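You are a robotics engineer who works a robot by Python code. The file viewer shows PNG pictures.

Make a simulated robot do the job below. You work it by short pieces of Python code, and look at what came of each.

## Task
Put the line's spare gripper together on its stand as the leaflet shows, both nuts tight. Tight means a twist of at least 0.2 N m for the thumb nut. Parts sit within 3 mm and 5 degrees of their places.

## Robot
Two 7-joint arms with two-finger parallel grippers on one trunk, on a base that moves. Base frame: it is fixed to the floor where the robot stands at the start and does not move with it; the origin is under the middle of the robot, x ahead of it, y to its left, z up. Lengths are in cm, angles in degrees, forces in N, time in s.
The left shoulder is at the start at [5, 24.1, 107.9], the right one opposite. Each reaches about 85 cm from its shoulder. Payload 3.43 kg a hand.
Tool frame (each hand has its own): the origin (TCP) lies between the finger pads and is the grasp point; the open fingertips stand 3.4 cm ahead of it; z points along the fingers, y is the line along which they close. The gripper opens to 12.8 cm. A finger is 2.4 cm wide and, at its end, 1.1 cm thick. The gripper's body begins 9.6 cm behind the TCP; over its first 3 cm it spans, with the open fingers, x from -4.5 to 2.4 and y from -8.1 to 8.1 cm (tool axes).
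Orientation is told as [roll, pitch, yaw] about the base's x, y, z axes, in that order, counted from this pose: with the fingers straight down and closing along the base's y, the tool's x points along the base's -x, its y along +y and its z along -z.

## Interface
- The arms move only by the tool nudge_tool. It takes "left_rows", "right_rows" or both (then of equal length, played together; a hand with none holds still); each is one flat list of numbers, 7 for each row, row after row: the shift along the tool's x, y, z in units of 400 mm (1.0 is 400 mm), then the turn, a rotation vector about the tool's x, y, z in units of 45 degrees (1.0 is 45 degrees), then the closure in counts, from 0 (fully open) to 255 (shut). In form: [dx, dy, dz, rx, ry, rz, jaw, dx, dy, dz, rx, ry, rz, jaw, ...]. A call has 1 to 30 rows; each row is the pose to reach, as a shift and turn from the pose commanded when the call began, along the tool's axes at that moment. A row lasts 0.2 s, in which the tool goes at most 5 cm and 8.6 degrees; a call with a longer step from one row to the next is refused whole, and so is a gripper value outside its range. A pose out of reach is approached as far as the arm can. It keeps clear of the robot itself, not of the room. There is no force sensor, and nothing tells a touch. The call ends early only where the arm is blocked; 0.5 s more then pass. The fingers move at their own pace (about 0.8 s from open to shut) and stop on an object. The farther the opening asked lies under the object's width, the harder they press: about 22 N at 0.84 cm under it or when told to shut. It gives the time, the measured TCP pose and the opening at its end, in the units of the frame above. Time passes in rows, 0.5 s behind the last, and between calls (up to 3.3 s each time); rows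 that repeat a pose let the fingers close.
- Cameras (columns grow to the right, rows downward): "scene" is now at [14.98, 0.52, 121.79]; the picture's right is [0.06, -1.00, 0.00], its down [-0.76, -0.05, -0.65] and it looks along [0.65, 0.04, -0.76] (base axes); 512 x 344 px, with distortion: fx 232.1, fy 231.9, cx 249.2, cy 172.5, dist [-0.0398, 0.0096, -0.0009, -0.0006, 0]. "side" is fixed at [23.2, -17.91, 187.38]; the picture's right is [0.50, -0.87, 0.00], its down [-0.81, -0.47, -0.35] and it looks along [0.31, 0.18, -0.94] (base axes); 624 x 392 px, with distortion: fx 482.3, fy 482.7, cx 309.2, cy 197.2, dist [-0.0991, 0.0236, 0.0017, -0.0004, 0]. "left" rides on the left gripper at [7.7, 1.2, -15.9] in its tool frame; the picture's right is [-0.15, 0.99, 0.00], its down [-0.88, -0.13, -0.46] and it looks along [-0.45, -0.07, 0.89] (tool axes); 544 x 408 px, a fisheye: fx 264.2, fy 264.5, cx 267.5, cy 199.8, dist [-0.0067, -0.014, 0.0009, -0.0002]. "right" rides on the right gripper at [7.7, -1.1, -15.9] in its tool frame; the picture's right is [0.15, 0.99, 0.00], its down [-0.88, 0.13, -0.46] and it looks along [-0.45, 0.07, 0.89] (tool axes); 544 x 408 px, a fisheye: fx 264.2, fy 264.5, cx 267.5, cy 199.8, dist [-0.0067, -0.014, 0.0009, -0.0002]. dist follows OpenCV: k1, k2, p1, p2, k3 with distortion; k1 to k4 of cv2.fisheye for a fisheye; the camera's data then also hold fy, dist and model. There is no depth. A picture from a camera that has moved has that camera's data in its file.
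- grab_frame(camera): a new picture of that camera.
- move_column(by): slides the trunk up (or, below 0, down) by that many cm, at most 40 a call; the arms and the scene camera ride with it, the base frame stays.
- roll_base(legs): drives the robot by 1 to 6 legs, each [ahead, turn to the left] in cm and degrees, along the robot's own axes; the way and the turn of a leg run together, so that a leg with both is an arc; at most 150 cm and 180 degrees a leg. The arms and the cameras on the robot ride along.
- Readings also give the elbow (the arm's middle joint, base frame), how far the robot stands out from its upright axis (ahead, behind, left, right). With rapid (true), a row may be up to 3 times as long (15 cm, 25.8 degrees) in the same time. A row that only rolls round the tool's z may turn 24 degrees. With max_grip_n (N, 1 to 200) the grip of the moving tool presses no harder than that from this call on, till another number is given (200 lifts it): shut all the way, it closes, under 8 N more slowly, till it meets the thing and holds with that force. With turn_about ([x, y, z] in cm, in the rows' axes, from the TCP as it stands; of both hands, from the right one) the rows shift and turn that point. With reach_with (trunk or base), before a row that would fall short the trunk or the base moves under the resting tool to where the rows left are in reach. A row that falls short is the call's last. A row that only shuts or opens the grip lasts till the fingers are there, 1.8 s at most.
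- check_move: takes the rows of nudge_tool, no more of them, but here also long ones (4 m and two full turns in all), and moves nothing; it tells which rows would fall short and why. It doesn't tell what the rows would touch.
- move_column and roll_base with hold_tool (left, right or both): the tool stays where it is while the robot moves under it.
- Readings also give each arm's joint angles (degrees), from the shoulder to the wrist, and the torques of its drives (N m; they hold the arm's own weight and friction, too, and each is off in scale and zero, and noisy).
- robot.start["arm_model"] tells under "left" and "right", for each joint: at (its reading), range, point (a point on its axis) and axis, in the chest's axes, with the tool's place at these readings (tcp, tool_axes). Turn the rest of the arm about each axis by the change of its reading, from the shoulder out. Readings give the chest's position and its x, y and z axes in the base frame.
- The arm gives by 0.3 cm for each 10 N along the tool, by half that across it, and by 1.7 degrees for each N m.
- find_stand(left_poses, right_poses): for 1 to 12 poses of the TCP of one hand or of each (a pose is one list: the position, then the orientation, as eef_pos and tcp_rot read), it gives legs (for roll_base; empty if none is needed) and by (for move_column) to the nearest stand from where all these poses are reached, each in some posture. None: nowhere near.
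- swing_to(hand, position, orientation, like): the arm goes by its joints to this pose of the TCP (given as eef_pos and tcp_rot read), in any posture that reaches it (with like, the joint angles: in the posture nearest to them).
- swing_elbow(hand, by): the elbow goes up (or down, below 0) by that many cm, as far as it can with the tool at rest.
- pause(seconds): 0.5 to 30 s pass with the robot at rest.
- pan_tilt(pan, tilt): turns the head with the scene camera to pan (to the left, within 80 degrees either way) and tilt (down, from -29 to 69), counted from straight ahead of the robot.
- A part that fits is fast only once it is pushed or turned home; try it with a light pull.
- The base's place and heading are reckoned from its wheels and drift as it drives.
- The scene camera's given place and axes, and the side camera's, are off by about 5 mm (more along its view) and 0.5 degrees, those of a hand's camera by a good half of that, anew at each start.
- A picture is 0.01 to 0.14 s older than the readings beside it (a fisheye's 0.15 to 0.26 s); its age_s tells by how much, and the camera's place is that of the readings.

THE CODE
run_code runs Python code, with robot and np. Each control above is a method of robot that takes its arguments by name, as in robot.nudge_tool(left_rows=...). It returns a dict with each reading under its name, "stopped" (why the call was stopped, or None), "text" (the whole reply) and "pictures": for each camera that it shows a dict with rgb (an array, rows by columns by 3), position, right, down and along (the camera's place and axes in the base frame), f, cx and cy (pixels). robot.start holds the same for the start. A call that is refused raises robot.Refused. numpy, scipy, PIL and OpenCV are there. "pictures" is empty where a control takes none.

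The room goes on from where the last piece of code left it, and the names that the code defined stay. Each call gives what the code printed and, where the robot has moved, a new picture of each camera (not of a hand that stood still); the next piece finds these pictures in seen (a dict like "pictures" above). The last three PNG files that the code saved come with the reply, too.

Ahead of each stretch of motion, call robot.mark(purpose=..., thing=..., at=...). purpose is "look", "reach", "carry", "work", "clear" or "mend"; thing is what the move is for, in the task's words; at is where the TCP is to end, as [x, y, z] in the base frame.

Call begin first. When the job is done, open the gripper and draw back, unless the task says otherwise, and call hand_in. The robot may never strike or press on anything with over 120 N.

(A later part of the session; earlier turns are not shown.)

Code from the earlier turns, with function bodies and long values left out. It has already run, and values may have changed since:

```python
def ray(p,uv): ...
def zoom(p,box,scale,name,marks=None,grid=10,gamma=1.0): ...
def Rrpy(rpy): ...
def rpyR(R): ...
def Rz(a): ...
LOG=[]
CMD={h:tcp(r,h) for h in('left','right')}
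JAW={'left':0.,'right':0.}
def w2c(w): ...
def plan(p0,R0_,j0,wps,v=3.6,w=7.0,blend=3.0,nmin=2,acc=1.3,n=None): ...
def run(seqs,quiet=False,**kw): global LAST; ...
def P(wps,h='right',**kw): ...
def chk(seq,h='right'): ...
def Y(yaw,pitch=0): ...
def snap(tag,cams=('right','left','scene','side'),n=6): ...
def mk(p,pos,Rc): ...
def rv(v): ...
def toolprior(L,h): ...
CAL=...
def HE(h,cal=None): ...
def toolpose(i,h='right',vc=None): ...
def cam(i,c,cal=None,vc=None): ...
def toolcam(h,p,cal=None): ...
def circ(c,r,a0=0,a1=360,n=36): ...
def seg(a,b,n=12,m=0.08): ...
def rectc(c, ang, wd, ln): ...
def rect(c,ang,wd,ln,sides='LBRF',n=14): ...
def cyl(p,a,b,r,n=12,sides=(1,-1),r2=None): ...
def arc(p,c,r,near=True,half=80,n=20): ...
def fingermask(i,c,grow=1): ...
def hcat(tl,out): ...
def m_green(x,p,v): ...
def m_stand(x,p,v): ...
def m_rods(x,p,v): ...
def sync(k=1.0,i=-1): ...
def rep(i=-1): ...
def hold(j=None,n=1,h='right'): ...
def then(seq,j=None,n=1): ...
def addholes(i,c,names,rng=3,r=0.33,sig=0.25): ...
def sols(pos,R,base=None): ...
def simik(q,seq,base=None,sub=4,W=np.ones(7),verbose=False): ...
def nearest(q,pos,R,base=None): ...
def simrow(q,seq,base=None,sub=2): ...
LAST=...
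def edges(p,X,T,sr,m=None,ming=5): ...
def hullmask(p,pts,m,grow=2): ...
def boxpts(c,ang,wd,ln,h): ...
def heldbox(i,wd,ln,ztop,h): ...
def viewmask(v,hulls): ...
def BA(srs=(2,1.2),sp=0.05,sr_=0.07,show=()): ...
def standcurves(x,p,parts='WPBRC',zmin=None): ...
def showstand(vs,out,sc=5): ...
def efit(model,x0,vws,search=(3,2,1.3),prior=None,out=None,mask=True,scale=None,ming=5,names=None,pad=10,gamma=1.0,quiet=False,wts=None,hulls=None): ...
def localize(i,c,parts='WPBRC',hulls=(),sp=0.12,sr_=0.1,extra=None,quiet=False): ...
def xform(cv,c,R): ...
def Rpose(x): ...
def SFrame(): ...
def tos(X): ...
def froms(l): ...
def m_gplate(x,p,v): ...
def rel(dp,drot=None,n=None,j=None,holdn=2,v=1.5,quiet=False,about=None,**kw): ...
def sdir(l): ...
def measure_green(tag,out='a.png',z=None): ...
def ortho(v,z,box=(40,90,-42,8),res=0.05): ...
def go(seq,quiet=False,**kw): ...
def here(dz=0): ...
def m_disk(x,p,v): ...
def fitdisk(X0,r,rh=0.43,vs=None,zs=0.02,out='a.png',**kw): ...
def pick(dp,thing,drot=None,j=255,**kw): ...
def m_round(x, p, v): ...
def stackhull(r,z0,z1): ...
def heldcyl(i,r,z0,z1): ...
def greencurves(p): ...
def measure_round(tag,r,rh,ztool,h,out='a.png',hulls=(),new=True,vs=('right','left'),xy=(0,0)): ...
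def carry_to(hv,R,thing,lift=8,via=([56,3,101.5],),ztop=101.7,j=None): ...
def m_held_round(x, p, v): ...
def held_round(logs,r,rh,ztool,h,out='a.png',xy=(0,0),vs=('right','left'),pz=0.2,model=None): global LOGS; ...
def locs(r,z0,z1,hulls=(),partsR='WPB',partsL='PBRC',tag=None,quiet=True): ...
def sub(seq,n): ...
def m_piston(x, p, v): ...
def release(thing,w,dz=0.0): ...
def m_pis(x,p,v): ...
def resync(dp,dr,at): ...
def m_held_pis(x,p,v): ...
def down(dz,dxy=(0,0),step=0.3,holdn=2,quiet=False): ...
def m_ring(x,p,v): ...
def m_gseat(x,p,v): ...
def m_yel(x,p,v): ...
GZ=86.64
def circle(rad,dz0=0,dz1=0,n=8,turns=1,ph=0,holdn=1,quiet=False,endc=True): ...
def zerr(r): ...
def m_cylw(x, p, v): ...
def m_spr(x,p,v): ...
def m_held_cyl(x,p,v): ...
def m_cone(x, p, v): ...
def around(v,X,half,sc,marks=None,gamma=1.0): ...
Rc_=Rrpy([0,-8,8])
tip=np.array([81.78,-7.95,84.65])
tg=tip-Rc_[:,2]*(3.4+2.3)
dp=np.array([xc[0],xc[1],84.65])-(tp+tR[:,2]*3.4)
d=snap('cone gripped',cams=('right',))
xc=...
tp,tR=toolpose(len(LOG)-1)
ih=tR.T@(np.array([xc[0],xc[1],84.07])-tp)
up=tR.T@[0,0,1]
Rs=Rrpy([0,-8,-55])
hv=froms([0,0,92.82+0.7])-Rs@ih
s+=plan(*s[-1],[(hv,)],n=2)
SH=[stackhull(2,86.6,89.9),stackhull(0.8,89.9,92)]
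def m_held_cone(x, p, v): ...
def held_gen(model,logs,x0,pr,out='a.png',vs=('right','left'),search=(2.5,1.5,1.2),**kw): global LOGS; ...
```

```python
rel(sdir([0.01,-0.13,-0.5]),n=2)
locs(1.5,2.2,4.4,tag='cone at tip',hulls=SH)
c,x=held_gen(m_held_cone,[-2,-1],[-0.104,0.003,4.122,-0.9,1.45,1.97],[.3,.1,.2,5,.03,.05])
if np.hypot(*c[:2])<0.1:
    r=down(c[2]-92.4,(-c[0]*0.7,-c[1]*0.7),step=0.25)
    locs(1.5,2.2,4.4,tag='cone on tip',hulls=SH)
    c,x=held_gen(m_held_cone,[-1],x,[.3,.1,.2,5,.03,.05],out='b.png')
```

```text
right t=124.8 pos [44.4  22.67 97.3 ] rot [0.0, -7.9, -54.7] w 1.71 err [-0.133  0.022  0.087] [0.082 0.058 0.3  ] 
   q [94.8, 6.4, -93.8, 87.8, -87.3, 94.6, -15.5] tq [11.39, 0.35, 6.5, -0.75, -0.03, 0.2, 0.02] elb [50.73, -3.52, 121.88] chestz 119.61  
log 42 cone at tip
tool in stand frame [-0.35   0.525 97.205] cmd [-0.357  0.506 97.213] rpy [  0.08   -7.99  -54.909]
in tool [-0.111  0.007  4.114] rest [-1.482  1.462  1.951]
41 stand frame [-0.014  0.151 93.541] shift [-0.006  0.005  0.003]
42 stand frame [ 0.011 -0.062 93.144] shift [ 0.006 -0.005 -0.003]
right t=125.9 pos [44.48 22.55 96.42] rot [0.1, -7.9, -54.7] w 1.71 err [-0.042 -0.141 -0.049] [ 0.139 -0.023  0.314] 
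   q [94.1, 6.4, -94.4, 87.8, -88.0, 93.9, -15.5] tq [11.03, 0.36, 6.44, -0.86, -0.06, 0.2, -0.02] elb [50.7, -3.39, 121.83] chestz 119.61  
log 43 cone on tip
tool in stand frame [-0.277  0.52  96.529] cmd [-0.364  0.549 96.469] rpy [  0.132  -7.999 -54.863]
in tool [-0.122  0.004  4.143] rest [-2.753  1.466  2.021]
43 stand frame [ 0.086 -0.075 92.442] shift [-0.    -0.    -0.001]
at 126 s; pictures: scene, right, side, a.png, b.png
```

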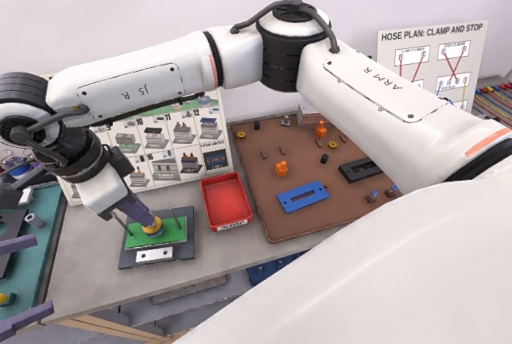

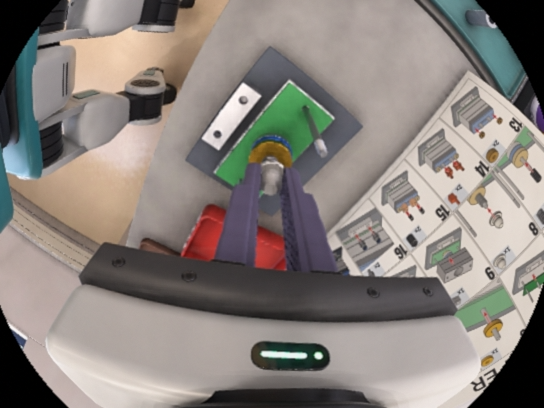

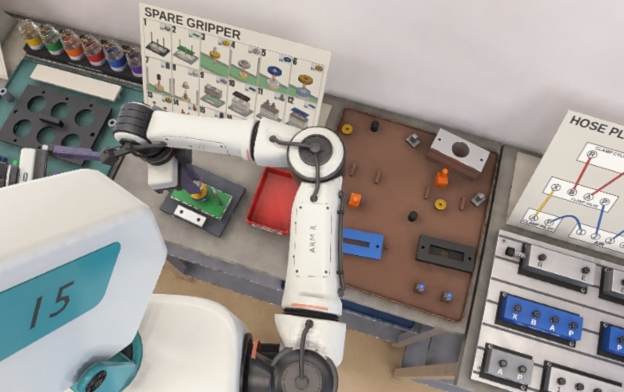

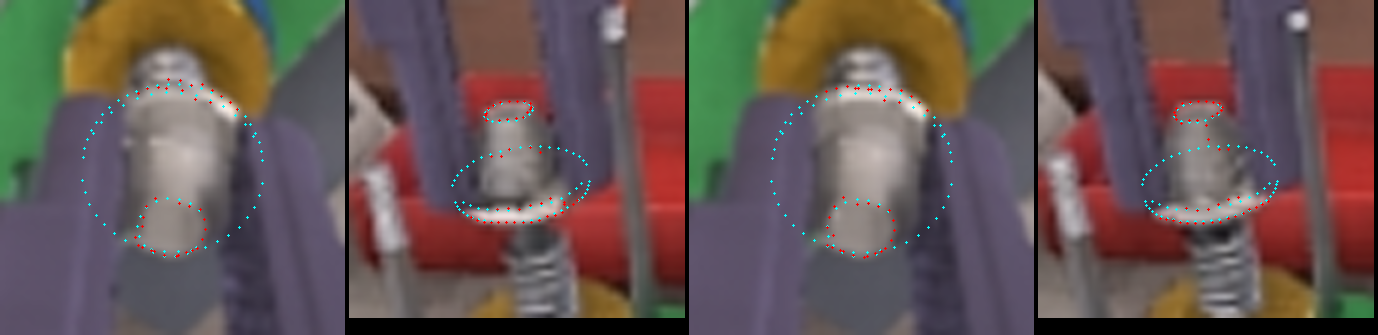

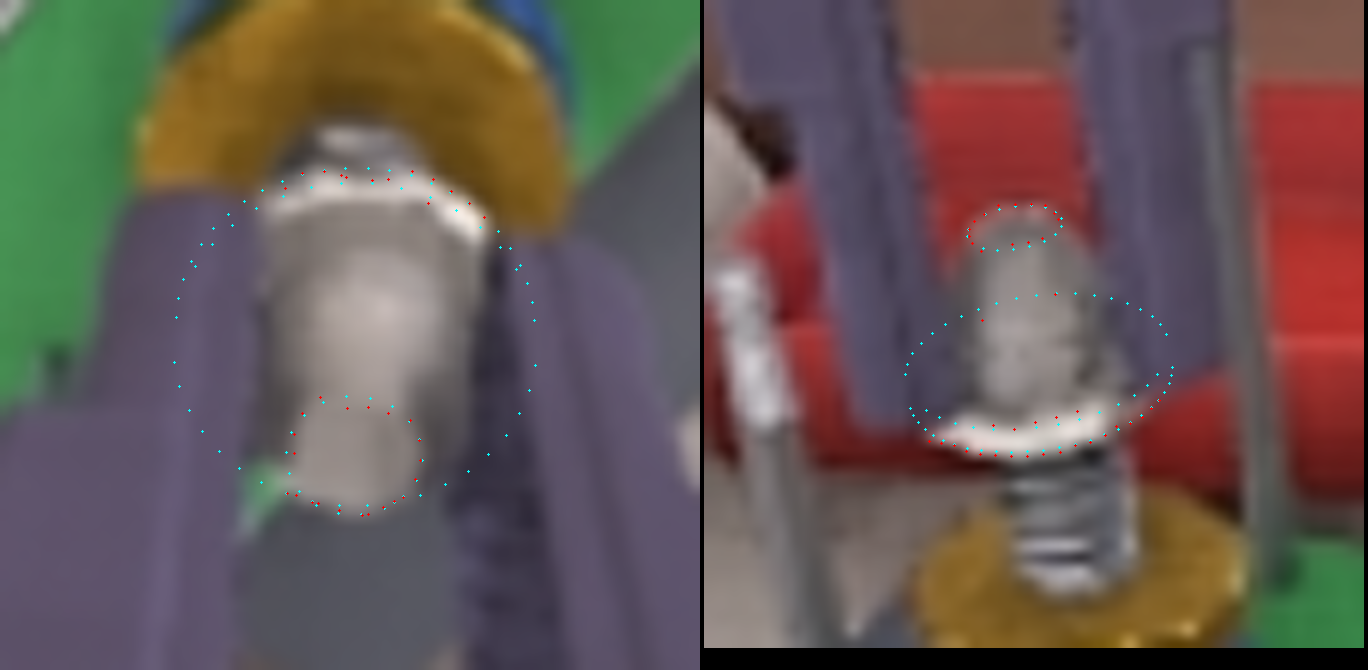

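```python
r=down(0.62,(-0.04,0.03),holdn=2)
locs(1.5,2.2,4.4,tag='cone down',hulls=SH)
c,x=held_gen(m_held_cone,[-1],x,[.3,.1,.2,5,.03,.05],out='b.png')
tc=toolcam('right',LOG[3]['right'])
for uv in((105.5,242),(437.5,277),(80,277),(457,312),(47,342),(478,368)):
    dd=ray(tc,uv);print(uv,'on x=2.4',tc['position']+dd*(2.4-tc['position'][0])/dd[0])
def m_body(x,p,v):
    return xform(rect([0,0,0],0,x[4],x[5],n=16)+[circ([0,0,0],x[6],n=24)]+[circ([0,s*5.19,0],0.33,n=8) for s in(1,-1)],np.array(x[:3]),Rz(x[3]))
for i in(11,12,24,25,39,40): pass
xb=efit(m_body,[82.28,-23.72,90.13,0.5,5.6,12.4,2.05],[(24,'right'),(39,'right'),(11,'right'),(0,'side')],prior=[.5,.5,.3,3,.1,.1,.2],out='a.png',search=(4,2.5,1.5))
hcat([around((24,'right'),[82,-23.7,88],100,3),around((39,'right'),[82,-23.7,88],90,4)],'c.png')
```

```text
right t=126.8 pos [44.5  22.51 96.18] rot [0.1, -7.9, -55.0] w 1.71 err [ 0.02  -0.207  0.331] [ 0.139 -0.024  0.014] 
   q [93.9, 6.3, -94.5, 87.7, -88.2, 93.7, -15.5] tq [8.58, -0.38, 3.6, -0.65, -0.11, -0.58, 0.02] elb [50.83, -3.81, 121.58] chestz 119.51  
log 44 cone down
tool in stand frame [-0.29   0.534 96.29 ] cmd [-0.404  0.579 95.849] rpy [  0.219  -7.979 -54.969]
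in tool [-0.105 -0.005  4.094] rest [-1.976  1.479  1.961]
44 stand frame [ 0.057 -0.041 92.252] shift [-0.001 -0.     0.002]
(105.5, 242) on x=2.4 [ 2.4   -6.054 -9.687]
(437.5, 277) on x=2.4 [ 2.4    6.099 -9.728]
(80, 277) on x=2.4 [  2.4    -6.039 -11.492]
(457, 312) on x=2.4 [  2.4     5.994 -11.605]
(47, 342) on x=2.4 [  2.4    -5.816 -13.924]
(478, 368) on x=2.4 [  2.4     5.625 -13.99 ]
 [ 82.224 -23.774  90.267   0.344   5.598  12.339   2.028] +- [0.012 0.005 0.015 0.073 0.012 0.02  0.005] rms px 0.36 n 300
at 127 s; pictures: scene, side, b.png, a.png, c.png
```

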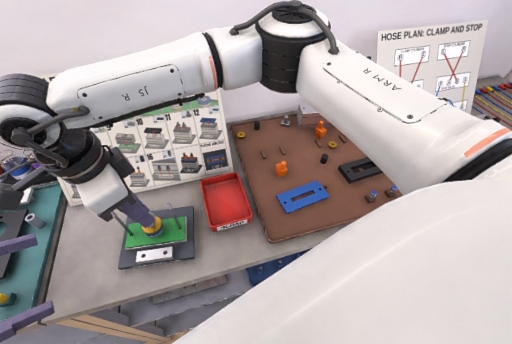

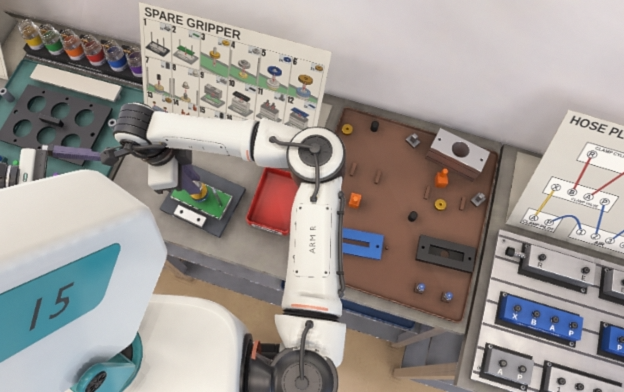

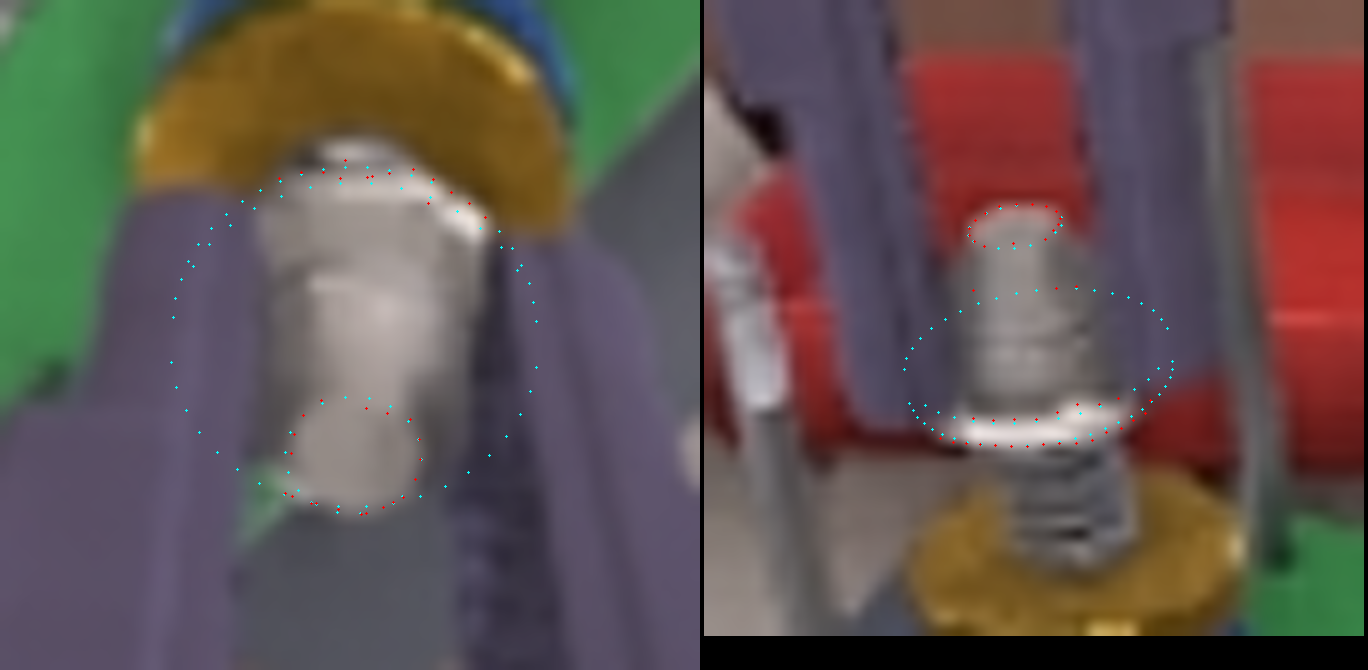

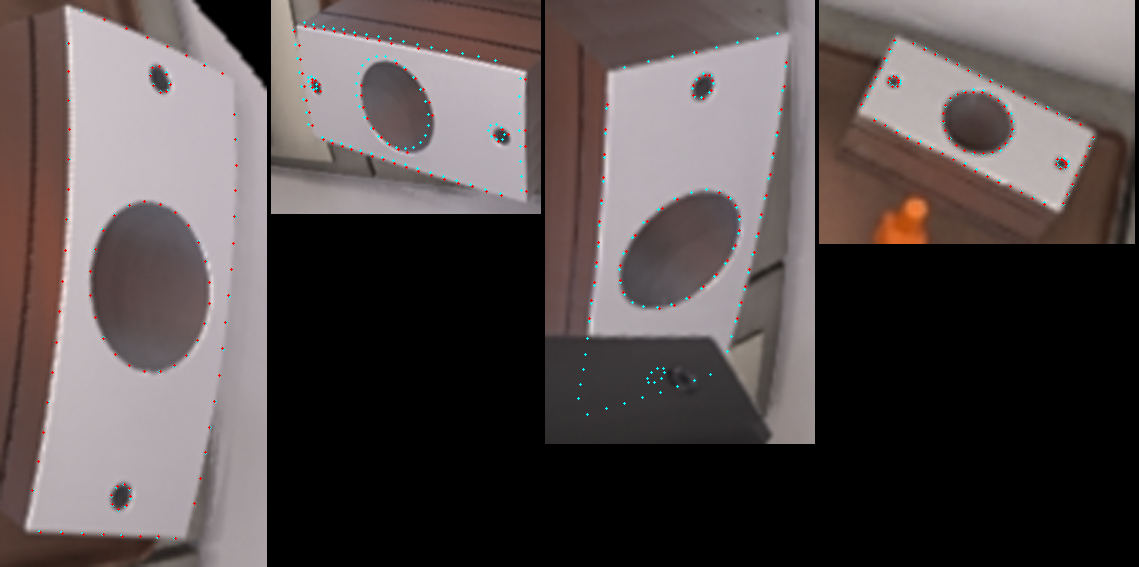

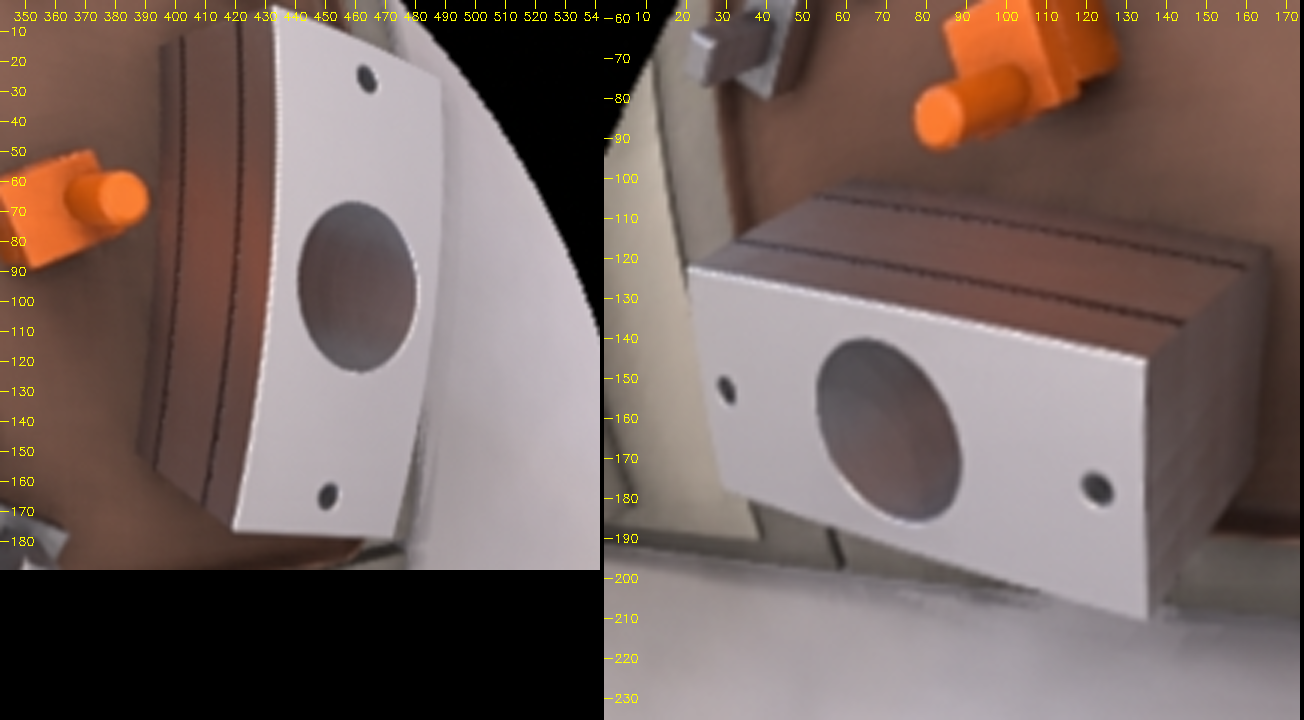

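```python
release("white cone (step 8)",3.0,0.35)
tg=np.array([82.2,-23.8,94.6])
robot.mark(purpose="reach",thing="housing (step 9)",at=list(tg))
s=P([(here(6),),([58,0,101.5],Y(-75),w2c(6)),(tg+[-2.5,1,5],Y(-89.6),w2c(6.9)),(tg+[0,0,2],),(tg,)],blend=2.5)
s2=plan(tg-[0,0,3.8],Y(-89.6),255,[(tg+[-0.5,0,3],),([74,-18,102],),([55,3,106],),(froms([0,0,106]),Y(-85.2)),(froms([0,0,93]),)])
c_=chk(sub(s,15)+sub(s2,15))
if 'every' in c_['text']:
    go(then(s,n=2));d=snap('over body');rep()
    xb=efit(m_body,[82.22,-23.77,90.22,0.4,5.59,12.39,2.03],[(-1,'right')],prior=[.5,.5,.3,3,.01,.01,.1],out='a.png',search=(4,2.5,1.5))
    tp,tR=toolpose(len(LOG)-1);print('in tool',tR.T@(xb[:3]-tp),xb[:3]-tp)
    zoom(d['left'],(240,60,310,135),11,'b.png')
```

```text
30 rows: every row is in reach
right t=133.2 pos [ 82.41 -23.61  94.35] rot [-0.3, 0.1, -89.3] w 7.39 err [ 0.21  0.19 -0.25] [0.097 0.301 0.3  ] 
   q [87.8, 49.5, -88.6, 30.1, -90.3, 88.8, -81.7] tq [11.4, -0.39, 3.34, -0.4, 0.02, 0.04, -0.01] elb [52.4, -26.04, 118.92] chestz 119.57  
log 45 over body
tool [ 82.385 -23.523  94.341] [ -0.264   0.077 -89.327] minus cmd [ 0.185  0.277 -0.259] [0.074 0.265 0.273]
 [ 82.329 -23.745  90.101   0.322   5.582  12.39    2.04 ] +- [0.005 0.011 0.025 0.074 0.01  0.01  0.007] rms px 0.13 n 95
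in tool [-0.226 -0.039  4.24 ] [-0.056 -0.221 -4.24 ]
at 133 s; pictures: scene, right, side, a.png, b.png
```

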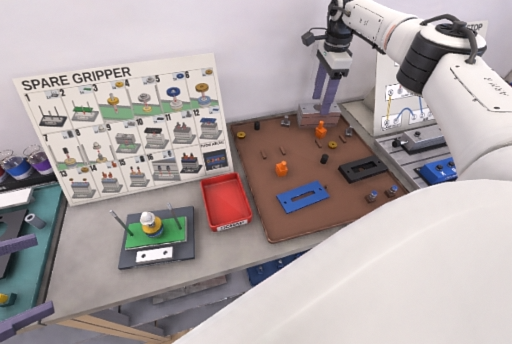

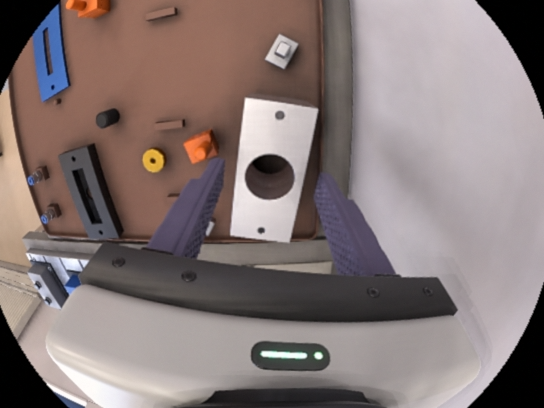

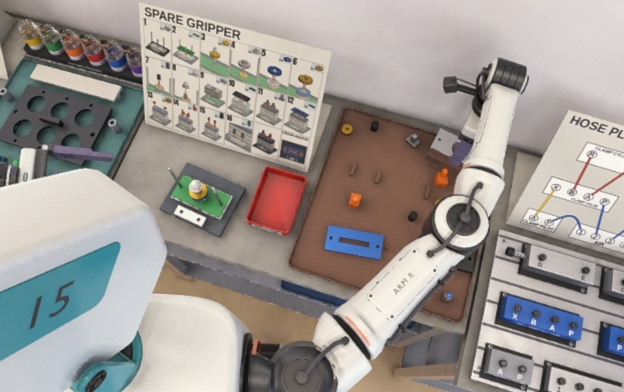

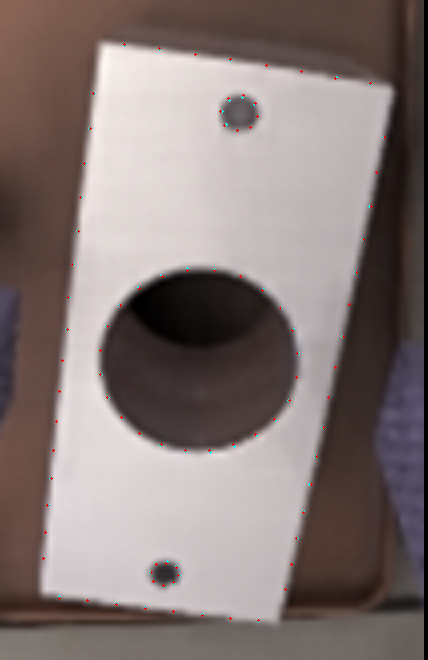

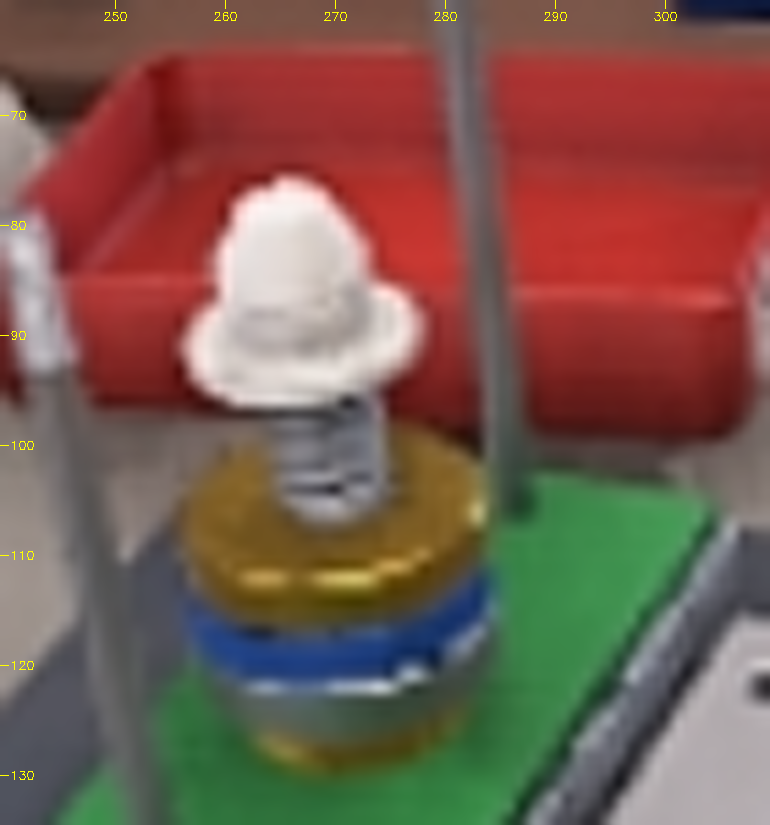

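```python
for i in(39,45):
    localize(i,'left','PBR',[stackhull(2,86.5,94.5)],quiet=True);localize(i,'scene','PBR',[stackhull(2,86.5,94.5)],quiet=True)
def m_conew(x,p,v):
    c=froms(x[:3]);R=rv([x[3],x[4],0]);pl=dict(p);pl['position']=R.T@(p['position']-c)
    return xform([arc(pl,[0,0,x[5]],0.51,near=False,half=80,n=12),arc(pl,[0,0,0.0],x[6],near=True,half=85,n=26),arc(pl,[0,0,0.3],x[6],near=False,half=88,n=20)],c,R)
efit(m_conew,[0,0,92.25,0,0,2.0,1.45],[(45,'left'),(45,'scene')],prior=[.1,.1,.3,3,3,.05,.05],out='a.png',search=(2,1.3),pad=14)
mk_=[circ(froms([0,0,z]),0.72,n=25,a1=359.9)[0] for z in(89.95,92.2)]
hcat([around((39,'left'),froms([0,0,91.5]),22,14,marks=mk_),around((39,'left'),froms([0,0,91.5]),22,14)],'b.png')
```

```text
[ 0.031  0.012 92.188  0.651 -0.662  2.019  1.381] +- [0.013 0.013 0.013 0.666 0.692 0.019 0.009] rms px 0.17 n 117
at 133 s; pictures: a.png, b.png
```

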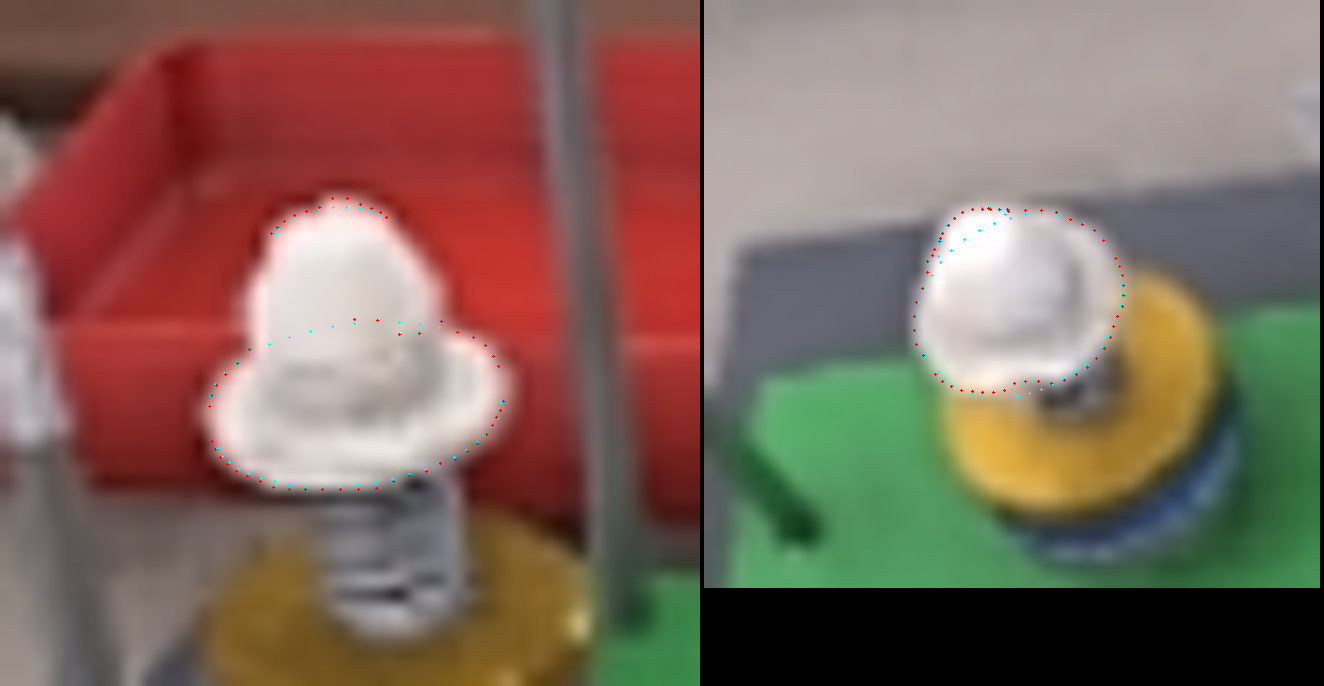

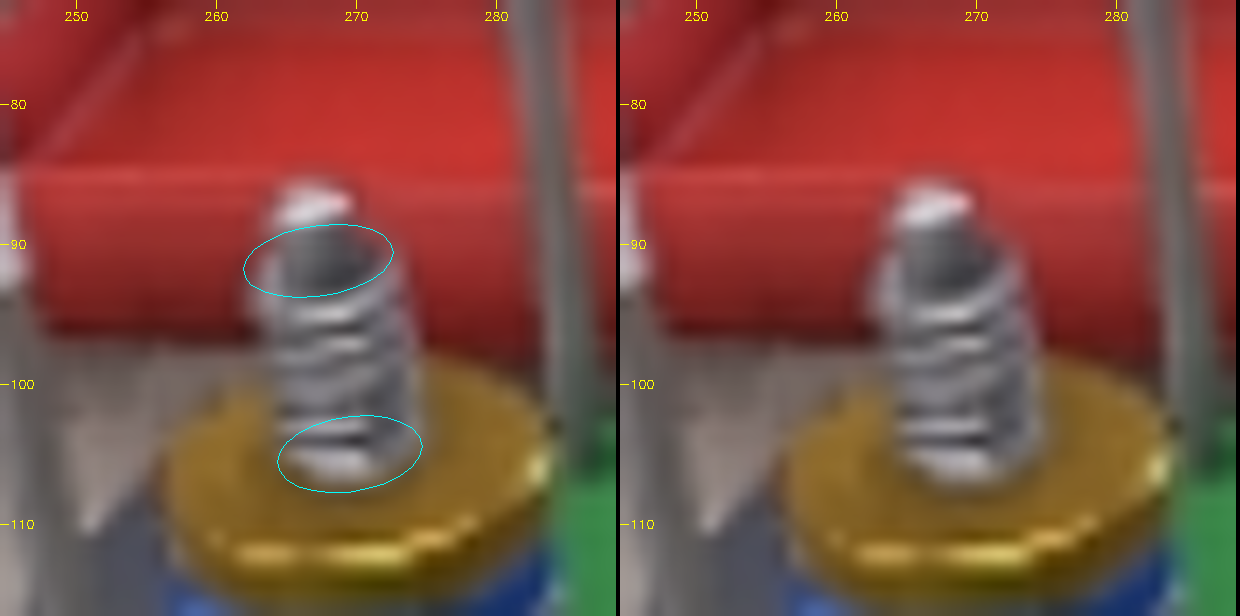

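```python
_plan=plan
def plan(p0,R0_,j0,wps,**kw):
    s=_plan(p0,R0_,j0,wps,**kw);js=[j0]+[q[2] for q in wps if len(q)>2 and q[2] is not None];out=[];cur=0
    for p,R,j in s:   # the jaw steps to its next value once, rather than creeping
        while cur<len(js)-1 and (js[cur+1]==js[cur] or (j-js[cur])/(js[cur+1]-js[cur])>0.3): 
            cur+=1
        out.append((p,R,js[cur]))
    out[-1]=(out[-1][0],out[-1][1],js[-1]);return out
pick(np.array([-0.056,-0.221,-3.55]),"housing (step 9)",drot=[-0.07,-0.2,-0.35])
d=snap('body gripped',cams=('right',))
xb=efit(m_body,[82.3,-23.75,90.1,0.3,5.585,12.39,2.04],[(-1,'right')],prior=[.5,.5,.3,3,.01,.01,.1],out=None,search=(4,2.5,1.5))
tp,tR=toolpose(len(LOG)-1);ih=tR.T@(xb[:3]-tp);print('in tool',ih,rpyR(tR))
if LAST['right_gripper_width']>5.2:
    Rs=Y(CAL['stand'][2]-90);hv=froms([0,0,96.64+0.9+6.05])-Rs@ih
    robot.mark(purpose="carry",thing="housing (step 9)",at=list(hv))
    s=P([(here(7.5)+[-0.3,0,0],),([73,-17,103.5],),([55,3,106],),([hv[0],hv[1],106.3],Rs),(hv+[0,0,0.7],)],blend=2.5,v=3.0,acc=0.8);s+=plan(*s[-1],[(hv,)],n=2)
    go(then(s,n=2));d=snap('body over rods');rep()
    zoom(d['left'],(190,0,340,190),6,'b.png')
```

```text
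right t=135.5 pos [ 82.36 -23.96  90.77] rot [-0.2, 0.1, -89.8] w 5.59 err [ 0.216  0.061 -0.28 ] [0.17 0.4  0.15] 
   q [83.5, 48.9, -88.1, 28.4, -89.3, 85.0, -82.4] tq [11.39, 1.18, 3.05, -0.26, 0.0, 0.06, 0.02] elb [52.37, -25.96, 117.0] chestz 119.57  
log 46 body gripped
 [ 82.349 -23.774  90.052   0.301   5.585  12.39    2.046] +- [0.005 0.009 0.019 0.069 0.008 0.009 0.006] rms px 0.14 n 84
in tool [0.107 0.009 0.693] [ -0.154   0.115 -89.82 ]
right t=141.9 pos [ 44.98  22.   104.15] rot [-0.3, 0.4, -85.1] w 5.59 err [ 0.049 -0.066 -0.133] [0.373 0.333 0.132] 
   q [101.8, 13.3, -88.5, 91.1, -78.2, 93.6, 11.9] tq [13.56, 0.44, 9.35, -1.77, -0.05, 0.01, -0.03] elb [51.94, -7.27, 125.22] chestz 119.02  
log 47 body over rods
tool [ 44.942  22.008 104.156] [ -0.3     0.309 -85.035] minus cmd [ 0.011 -0.057 -0.127] [0.282 0.325 0.197]
at 142 s; pictures: scene, right, side, b.png
```

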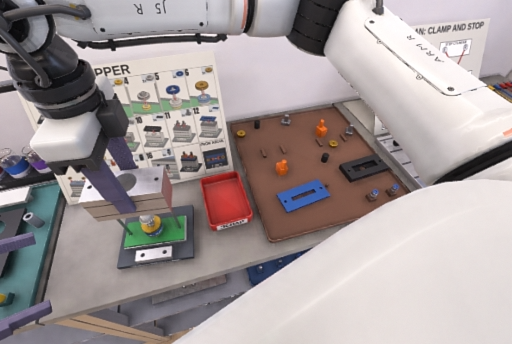

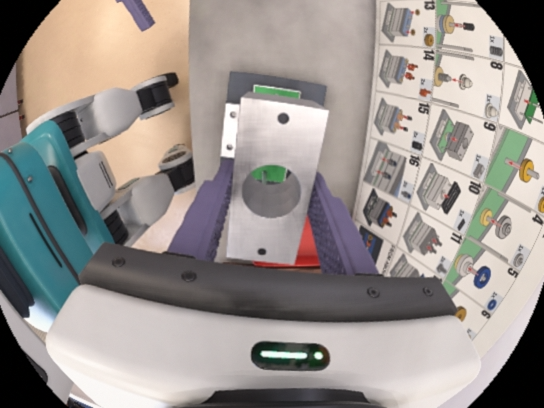

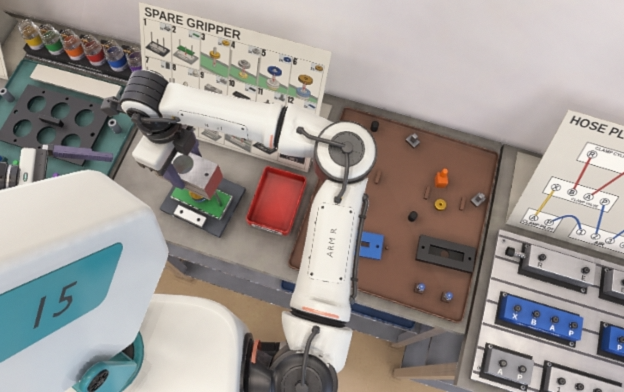

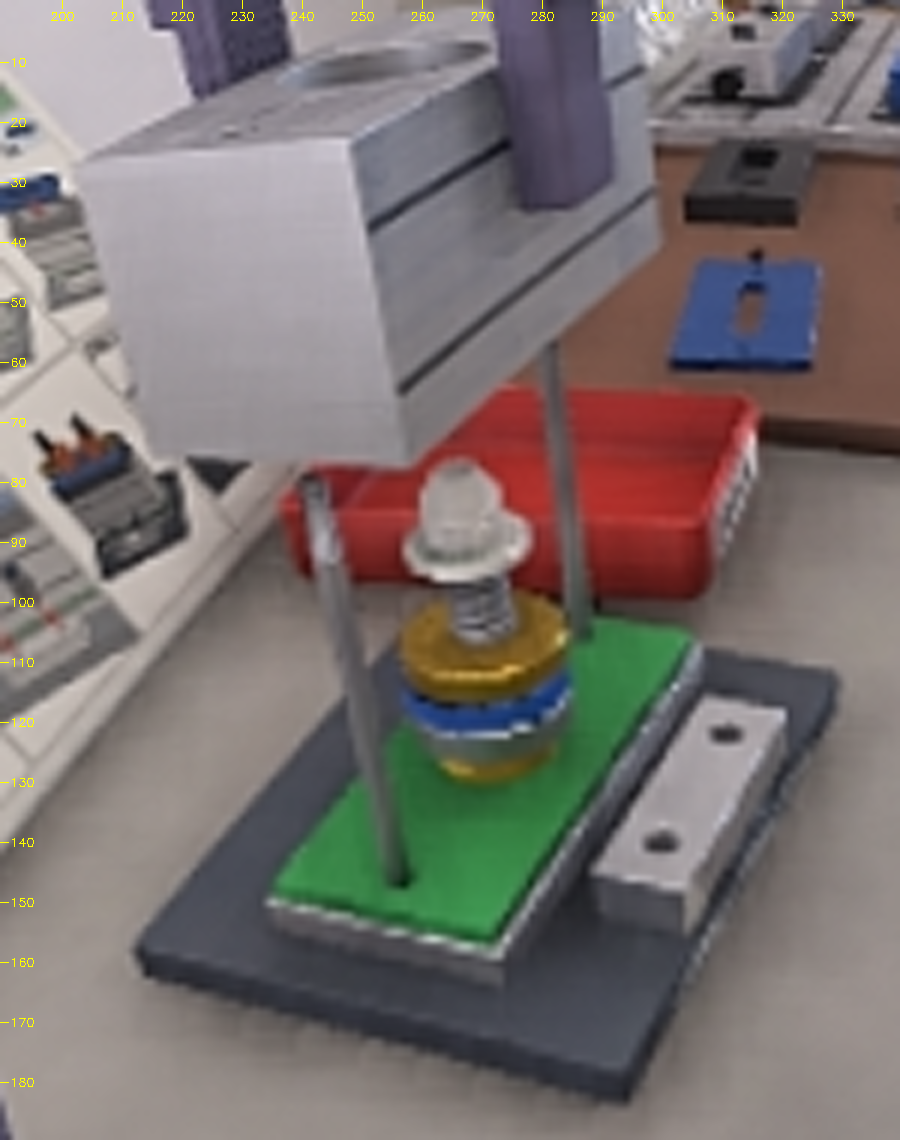

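```python
def m_box(x,p,v):
    # bottom centre (stand frame), ang, rx, ry, w, l, h, rbore
    w,l,h=x[6:9];top=[0,0,h]
    if v[1]=='right':
        cv=rect(top,0,w,l,n=20)+[circ([0,5.19,h],0.34,n=12),circ([0,-5.19,h],0.34,n=10)]
        cv+=[circ(top,x[9],n=30)] if x[9]>0.1 else []
    elif v[1]=='left':
        k=rectc(top,0,w,l);b=rectc([0,0,0],0,w,l);nn=max(4,int(h*2.5))
        cv=rect(top,0,w,l,'LB',n=14)+rect([0,0,0],0,w,l,'LF',n=22)+([seg(k[i],b[i],nn) for i in(0,1,3)] if h>1 else [])
    else:
        cv=rect(top,0,w,l,'LBR',n=14)+rect([0,0,0],0,w,l,'F',n=22)
    return xform(cv,froms(x[:3]),SFrame()[1]@Rpose(x))
def measure_box(tag,ih,dims,out='a.png',hulls=(),vs=('right','left'),pd=(.02,.02,.1,.05),partsL='PBR',partsR='WPB',model=None,search=(3,2,1.2),gamma=1.0):
    if tag: snap(tag)
    i=len(LOG)-1;hb=[heldbox(i,dims[0],dims[1]+0.2,ih[2],dims[2])]+list(hulls)
    localize(i,'right',partsR,hb+[boxpts(froms([0,0,GZ]),CAL['stand'][2],5.5,12.3,0.3)],quiet=True);localize(i,'left',partsL,hb,quiet=True)
    if 'scene' in vs: localize(i,'scene',partsL,hb,quiet=True)
    tp,tR=toolpose(i);c=tos(tp+tR@[ih[0],ih[1],ih[2]+dims[2]]);a=rpyR(tR)[2]+90-CAL['stand'][2]
    X=efit(model or m_box,[*c,a,0,0,*dims],[(i,v) for v in vs],prior=[.5,.5,.5,2,2,2,*pd],out=out,quiet=True,search=search,gamma=gamma)
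    top=froms(X[:3])+SFrame()[1]@Rpose(X)@[0,0,X[8]]
    print('bottom centre',X[:3],'ang,rx,ry',X[3:6],'dims',X[6:],'| top in tool',tR.T@(top-tp),'tool',tos(tp),rpyR(tR),'cmd',tos(LOG[i]['cmd'][0]));return X
SH=[stackhull(2,86.6,89.9),stackhull(1.5,89.9,94.3)]
ihb=ih.copy();BD=[5.585,12.39,6.0,2.04]
X=measure_box(None,ihb,BD,hulls=SH)
```

```text
bottom centre [ 0.047 -0.049 97.513] ang,rx,ry [0.411 0.346 0.037] dims [ 5.531 12.37   6.036  2.05 ] | top in tool [0.126 0.008 0.655] tool [  0.048  -0.214 104.203] [ -0.297   0.305 -85.017] cmd [ -0.009  -0.107 104.283]
at 142 s; pictures: a.png
```

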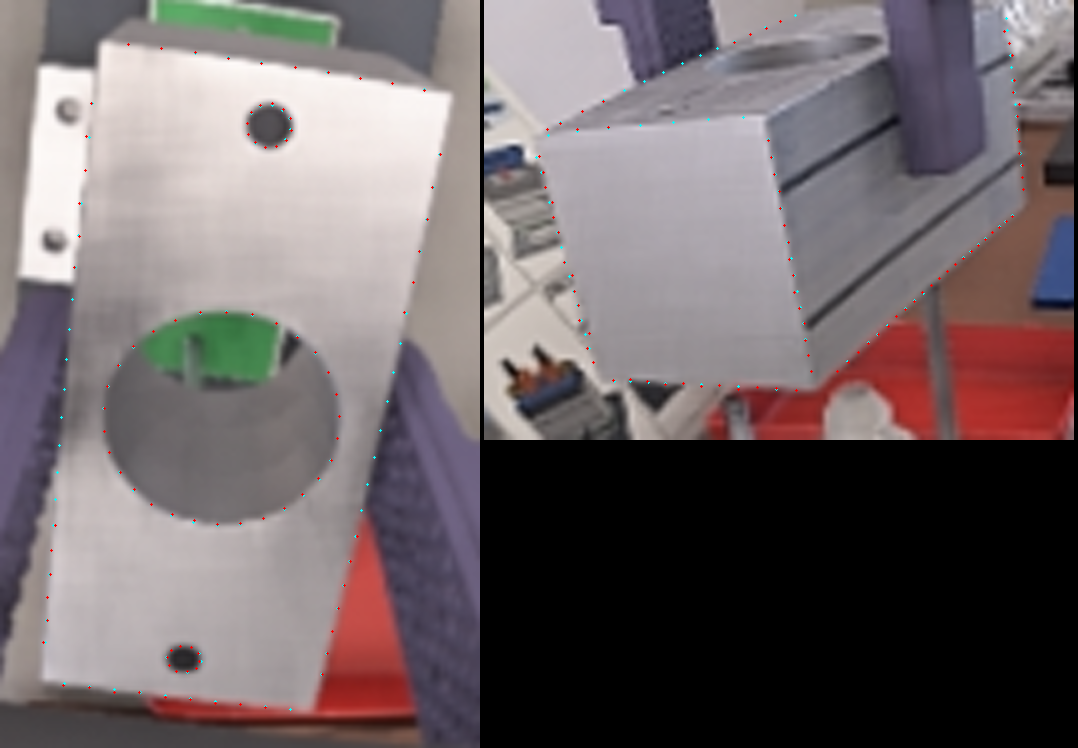

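```python
rel(sdir([-0.04,0.04,-0.58]),drot=sdir([-0.33,-0.2,-0.35]),about=here(-6.7),n=2)
X=measure_box('body at tips',ihb,BD,hulls=SH)
if np.hypot(*X[:2])<0.12 and abs(X[3])<0.4:
    r=down(X[2]-96.1,(-0.7*X[0],-0.7*X[1]),step=0.28)
    X=measure_box('body on tips',ihb,BD,hulls=SH,out='b.png')
```

```text
right t=142.8 pos [ 44.99  22.03 103.62] rot [0.0, -0.1, -85.7] w 5.59 err [ 0.129 -0.109 -0.083] [ 0.213  0.218 -0.119] 
   q [101.4, 12.9, -89.1, 90.9, -78.8, 93.4, 12.5] tq [13.77, 1.22, 9.76, -1.43, 0.04, -0.02, -0.02] elb [51.78, -7.49, 124.98] chestz 119.02  
log 48 body at tips
Traceback (most recent call last):
  File "code78", line 3, in <module>
    X=measure_box('body at tips',ihb,BD,hulls=SH)
  File "code77", line 20, in measure_box
    X=efit(model or m_box,[*c,a,0,0,*dims],[(i,v) for v in vs],prior=[.5,.5,.5,2,2,2,*pd],out=out,quiet=True,search=search,gamma=gamma)
  File "code38", line 19, in efit
    s_=least_squares(f,x,loss='soft_l1' if sr>2 else 'cauchy',f_scale=1.2,x_scale=0.1);x=s_.x
  File "code38", line 17, in f
    o,nn,ok,w,con=ob[v];e=((proj(cs[v],allp(x,v)[0])-o)*nn).sum(1)-CAL['bias'][CI[v[1]]]*con;rs.append((e*w*(wts or {}).get(v[1],1)/0.3)[ok])
                            ~~~~~~~~~~~~~~~~~~~~~~~~^~
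ValueError: operands could not be broadcast together with shapes (96,2) (99,2)
at 143 s; pictures: scene, right, side
```

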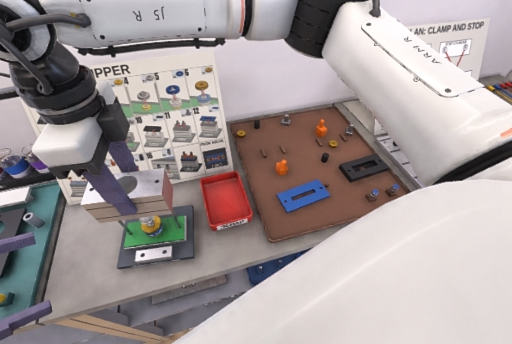

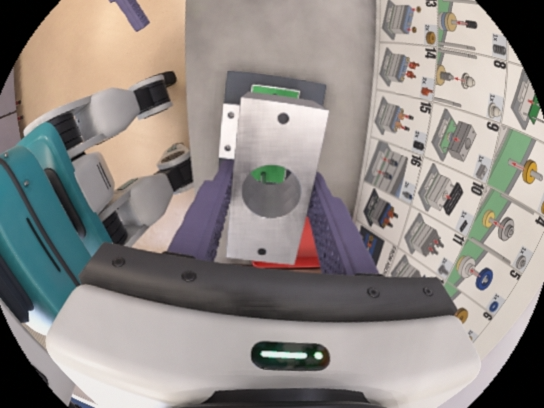

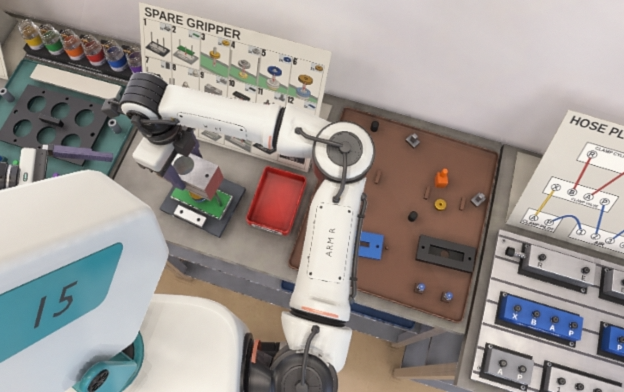

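```python
def m_box(x,p,v):
    w,l,h=x[6:9];top=[0,0,h]
    if v[1]=='right':
        cv=rect(top,0,w,l,n=20)+[circ([0,5.19,h],0.34,n=12),circ([0,-5.19,h],0.34,n=10)]
        cv+=[circ(top,x[9],n=30)] if h>4 else []
    elif v[1]=='left':
        k=rectc(top,0,w,l);b=rectc([0,0,0],0,w,l)
        cv=rect(top,0,w,l,'LB',n=14)+rect([0,0,0],0,w,l,'LF',n=22)+([seg(k[i],b[i],14 if h>4 else 4) for i in(0,1,3)] if h>1 else [])
    else:
        cv=rect(top,0,w,l,'LBR',n=14)+rect([0,0,0],0,w,l,'F',n=22)
    return xform(cv,froms(x[:3]),SFrame()[1]@Rpose(x))
X=measure_box(None,ihb,BD,hulls=SH)
```

```text
bottom centre [ 0.143 -0.027 96.841] ang,rx,ry [-0.069 -0.103 -0.163] dims [ 5.535 12.361  6.026  2.047] | top in tool [0.135 0.004 0.633] tool [  0.121  -0.149 103.5  ] [  0.002  -0.182 -85.523] cmd [ -0.073  -0.029 103.703]
at 143 s; pictures: a.png
```

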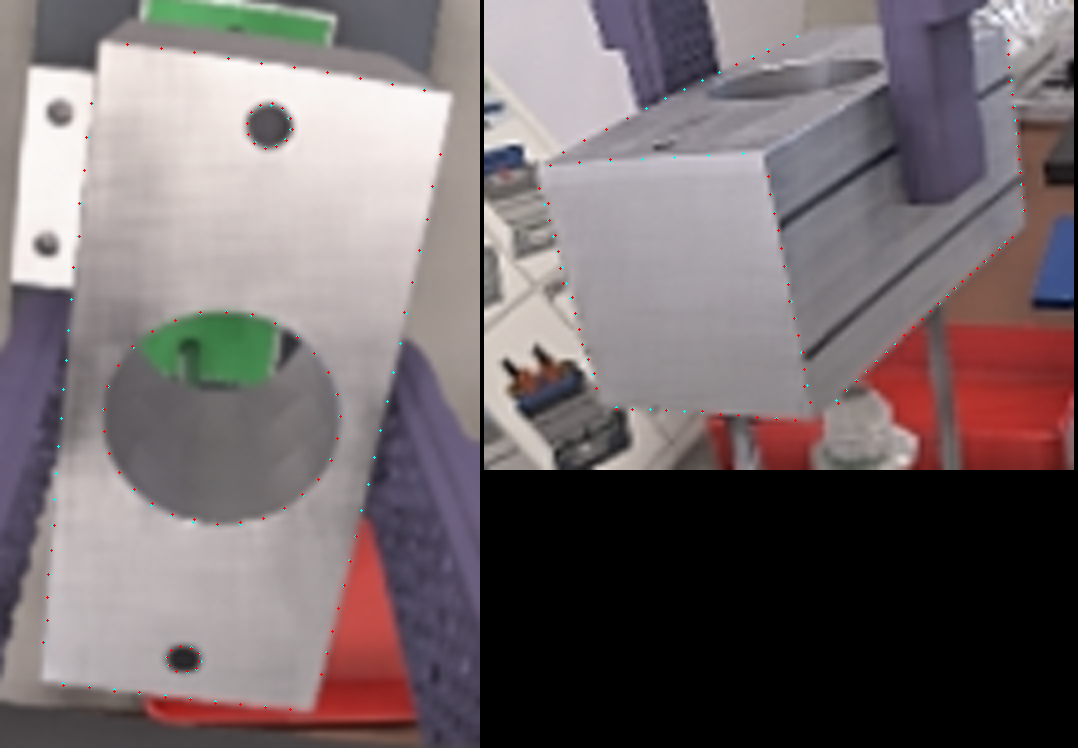

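```python
def down(dz,dxy=(0,0),step=0.3,holdn=2,quiet=False):
    p,R=CMD['right'];a=p+sdir([dxy[0],dxy[1],0]);n=max(1,int(round(dz/step)))
    s=([(a,R,JAW['right'])] if np.hypot(*dxy)>0.08 else [])+[(a+[0,0,-dz*(k+1)/n],R,JAW['right']) for k in range(n)]
    return run({'right':then(s,n=holdn)},quiet=quiet)
r=down(0.75,(-0.13,0.02),step=0.25)
X=measure_box('body on tips',ihb,BD,hulls=SH,out='b.png')
```

```text
right t=144.1 pos [ 44.86  22.03 102.74] rot [-0.1, -0.2, -85.6] w 5.59 err [ 0.13  -0.118 -0.213] [ 0.106  0.31  -0.02 ] 
   q [100.6, 12.9, -89.6, 91.1, -79.4, 92.7, 12.5] tq [14.26, 0.81, 9.37, -1.84, -0.11, 0.08, -0.01] elb [51.64, -7.02, 124.96] chestz 119.02  
log 49 body on tips
bottom centre [ 0.09   0.004 96.048] ang,rx,ry [-0.099 -0.266 -0.01 ] dims [ 5.544 12.373  6.033  2.051] | top in tool [0.122 0.008 0.666] tool [  0.083  -0.088 102.747] [ -0.186  -0.197 -85.578] cmd [ -0.203  -0.009 102.953]
at 144 s; pictures: scene, right, side, b.png
```

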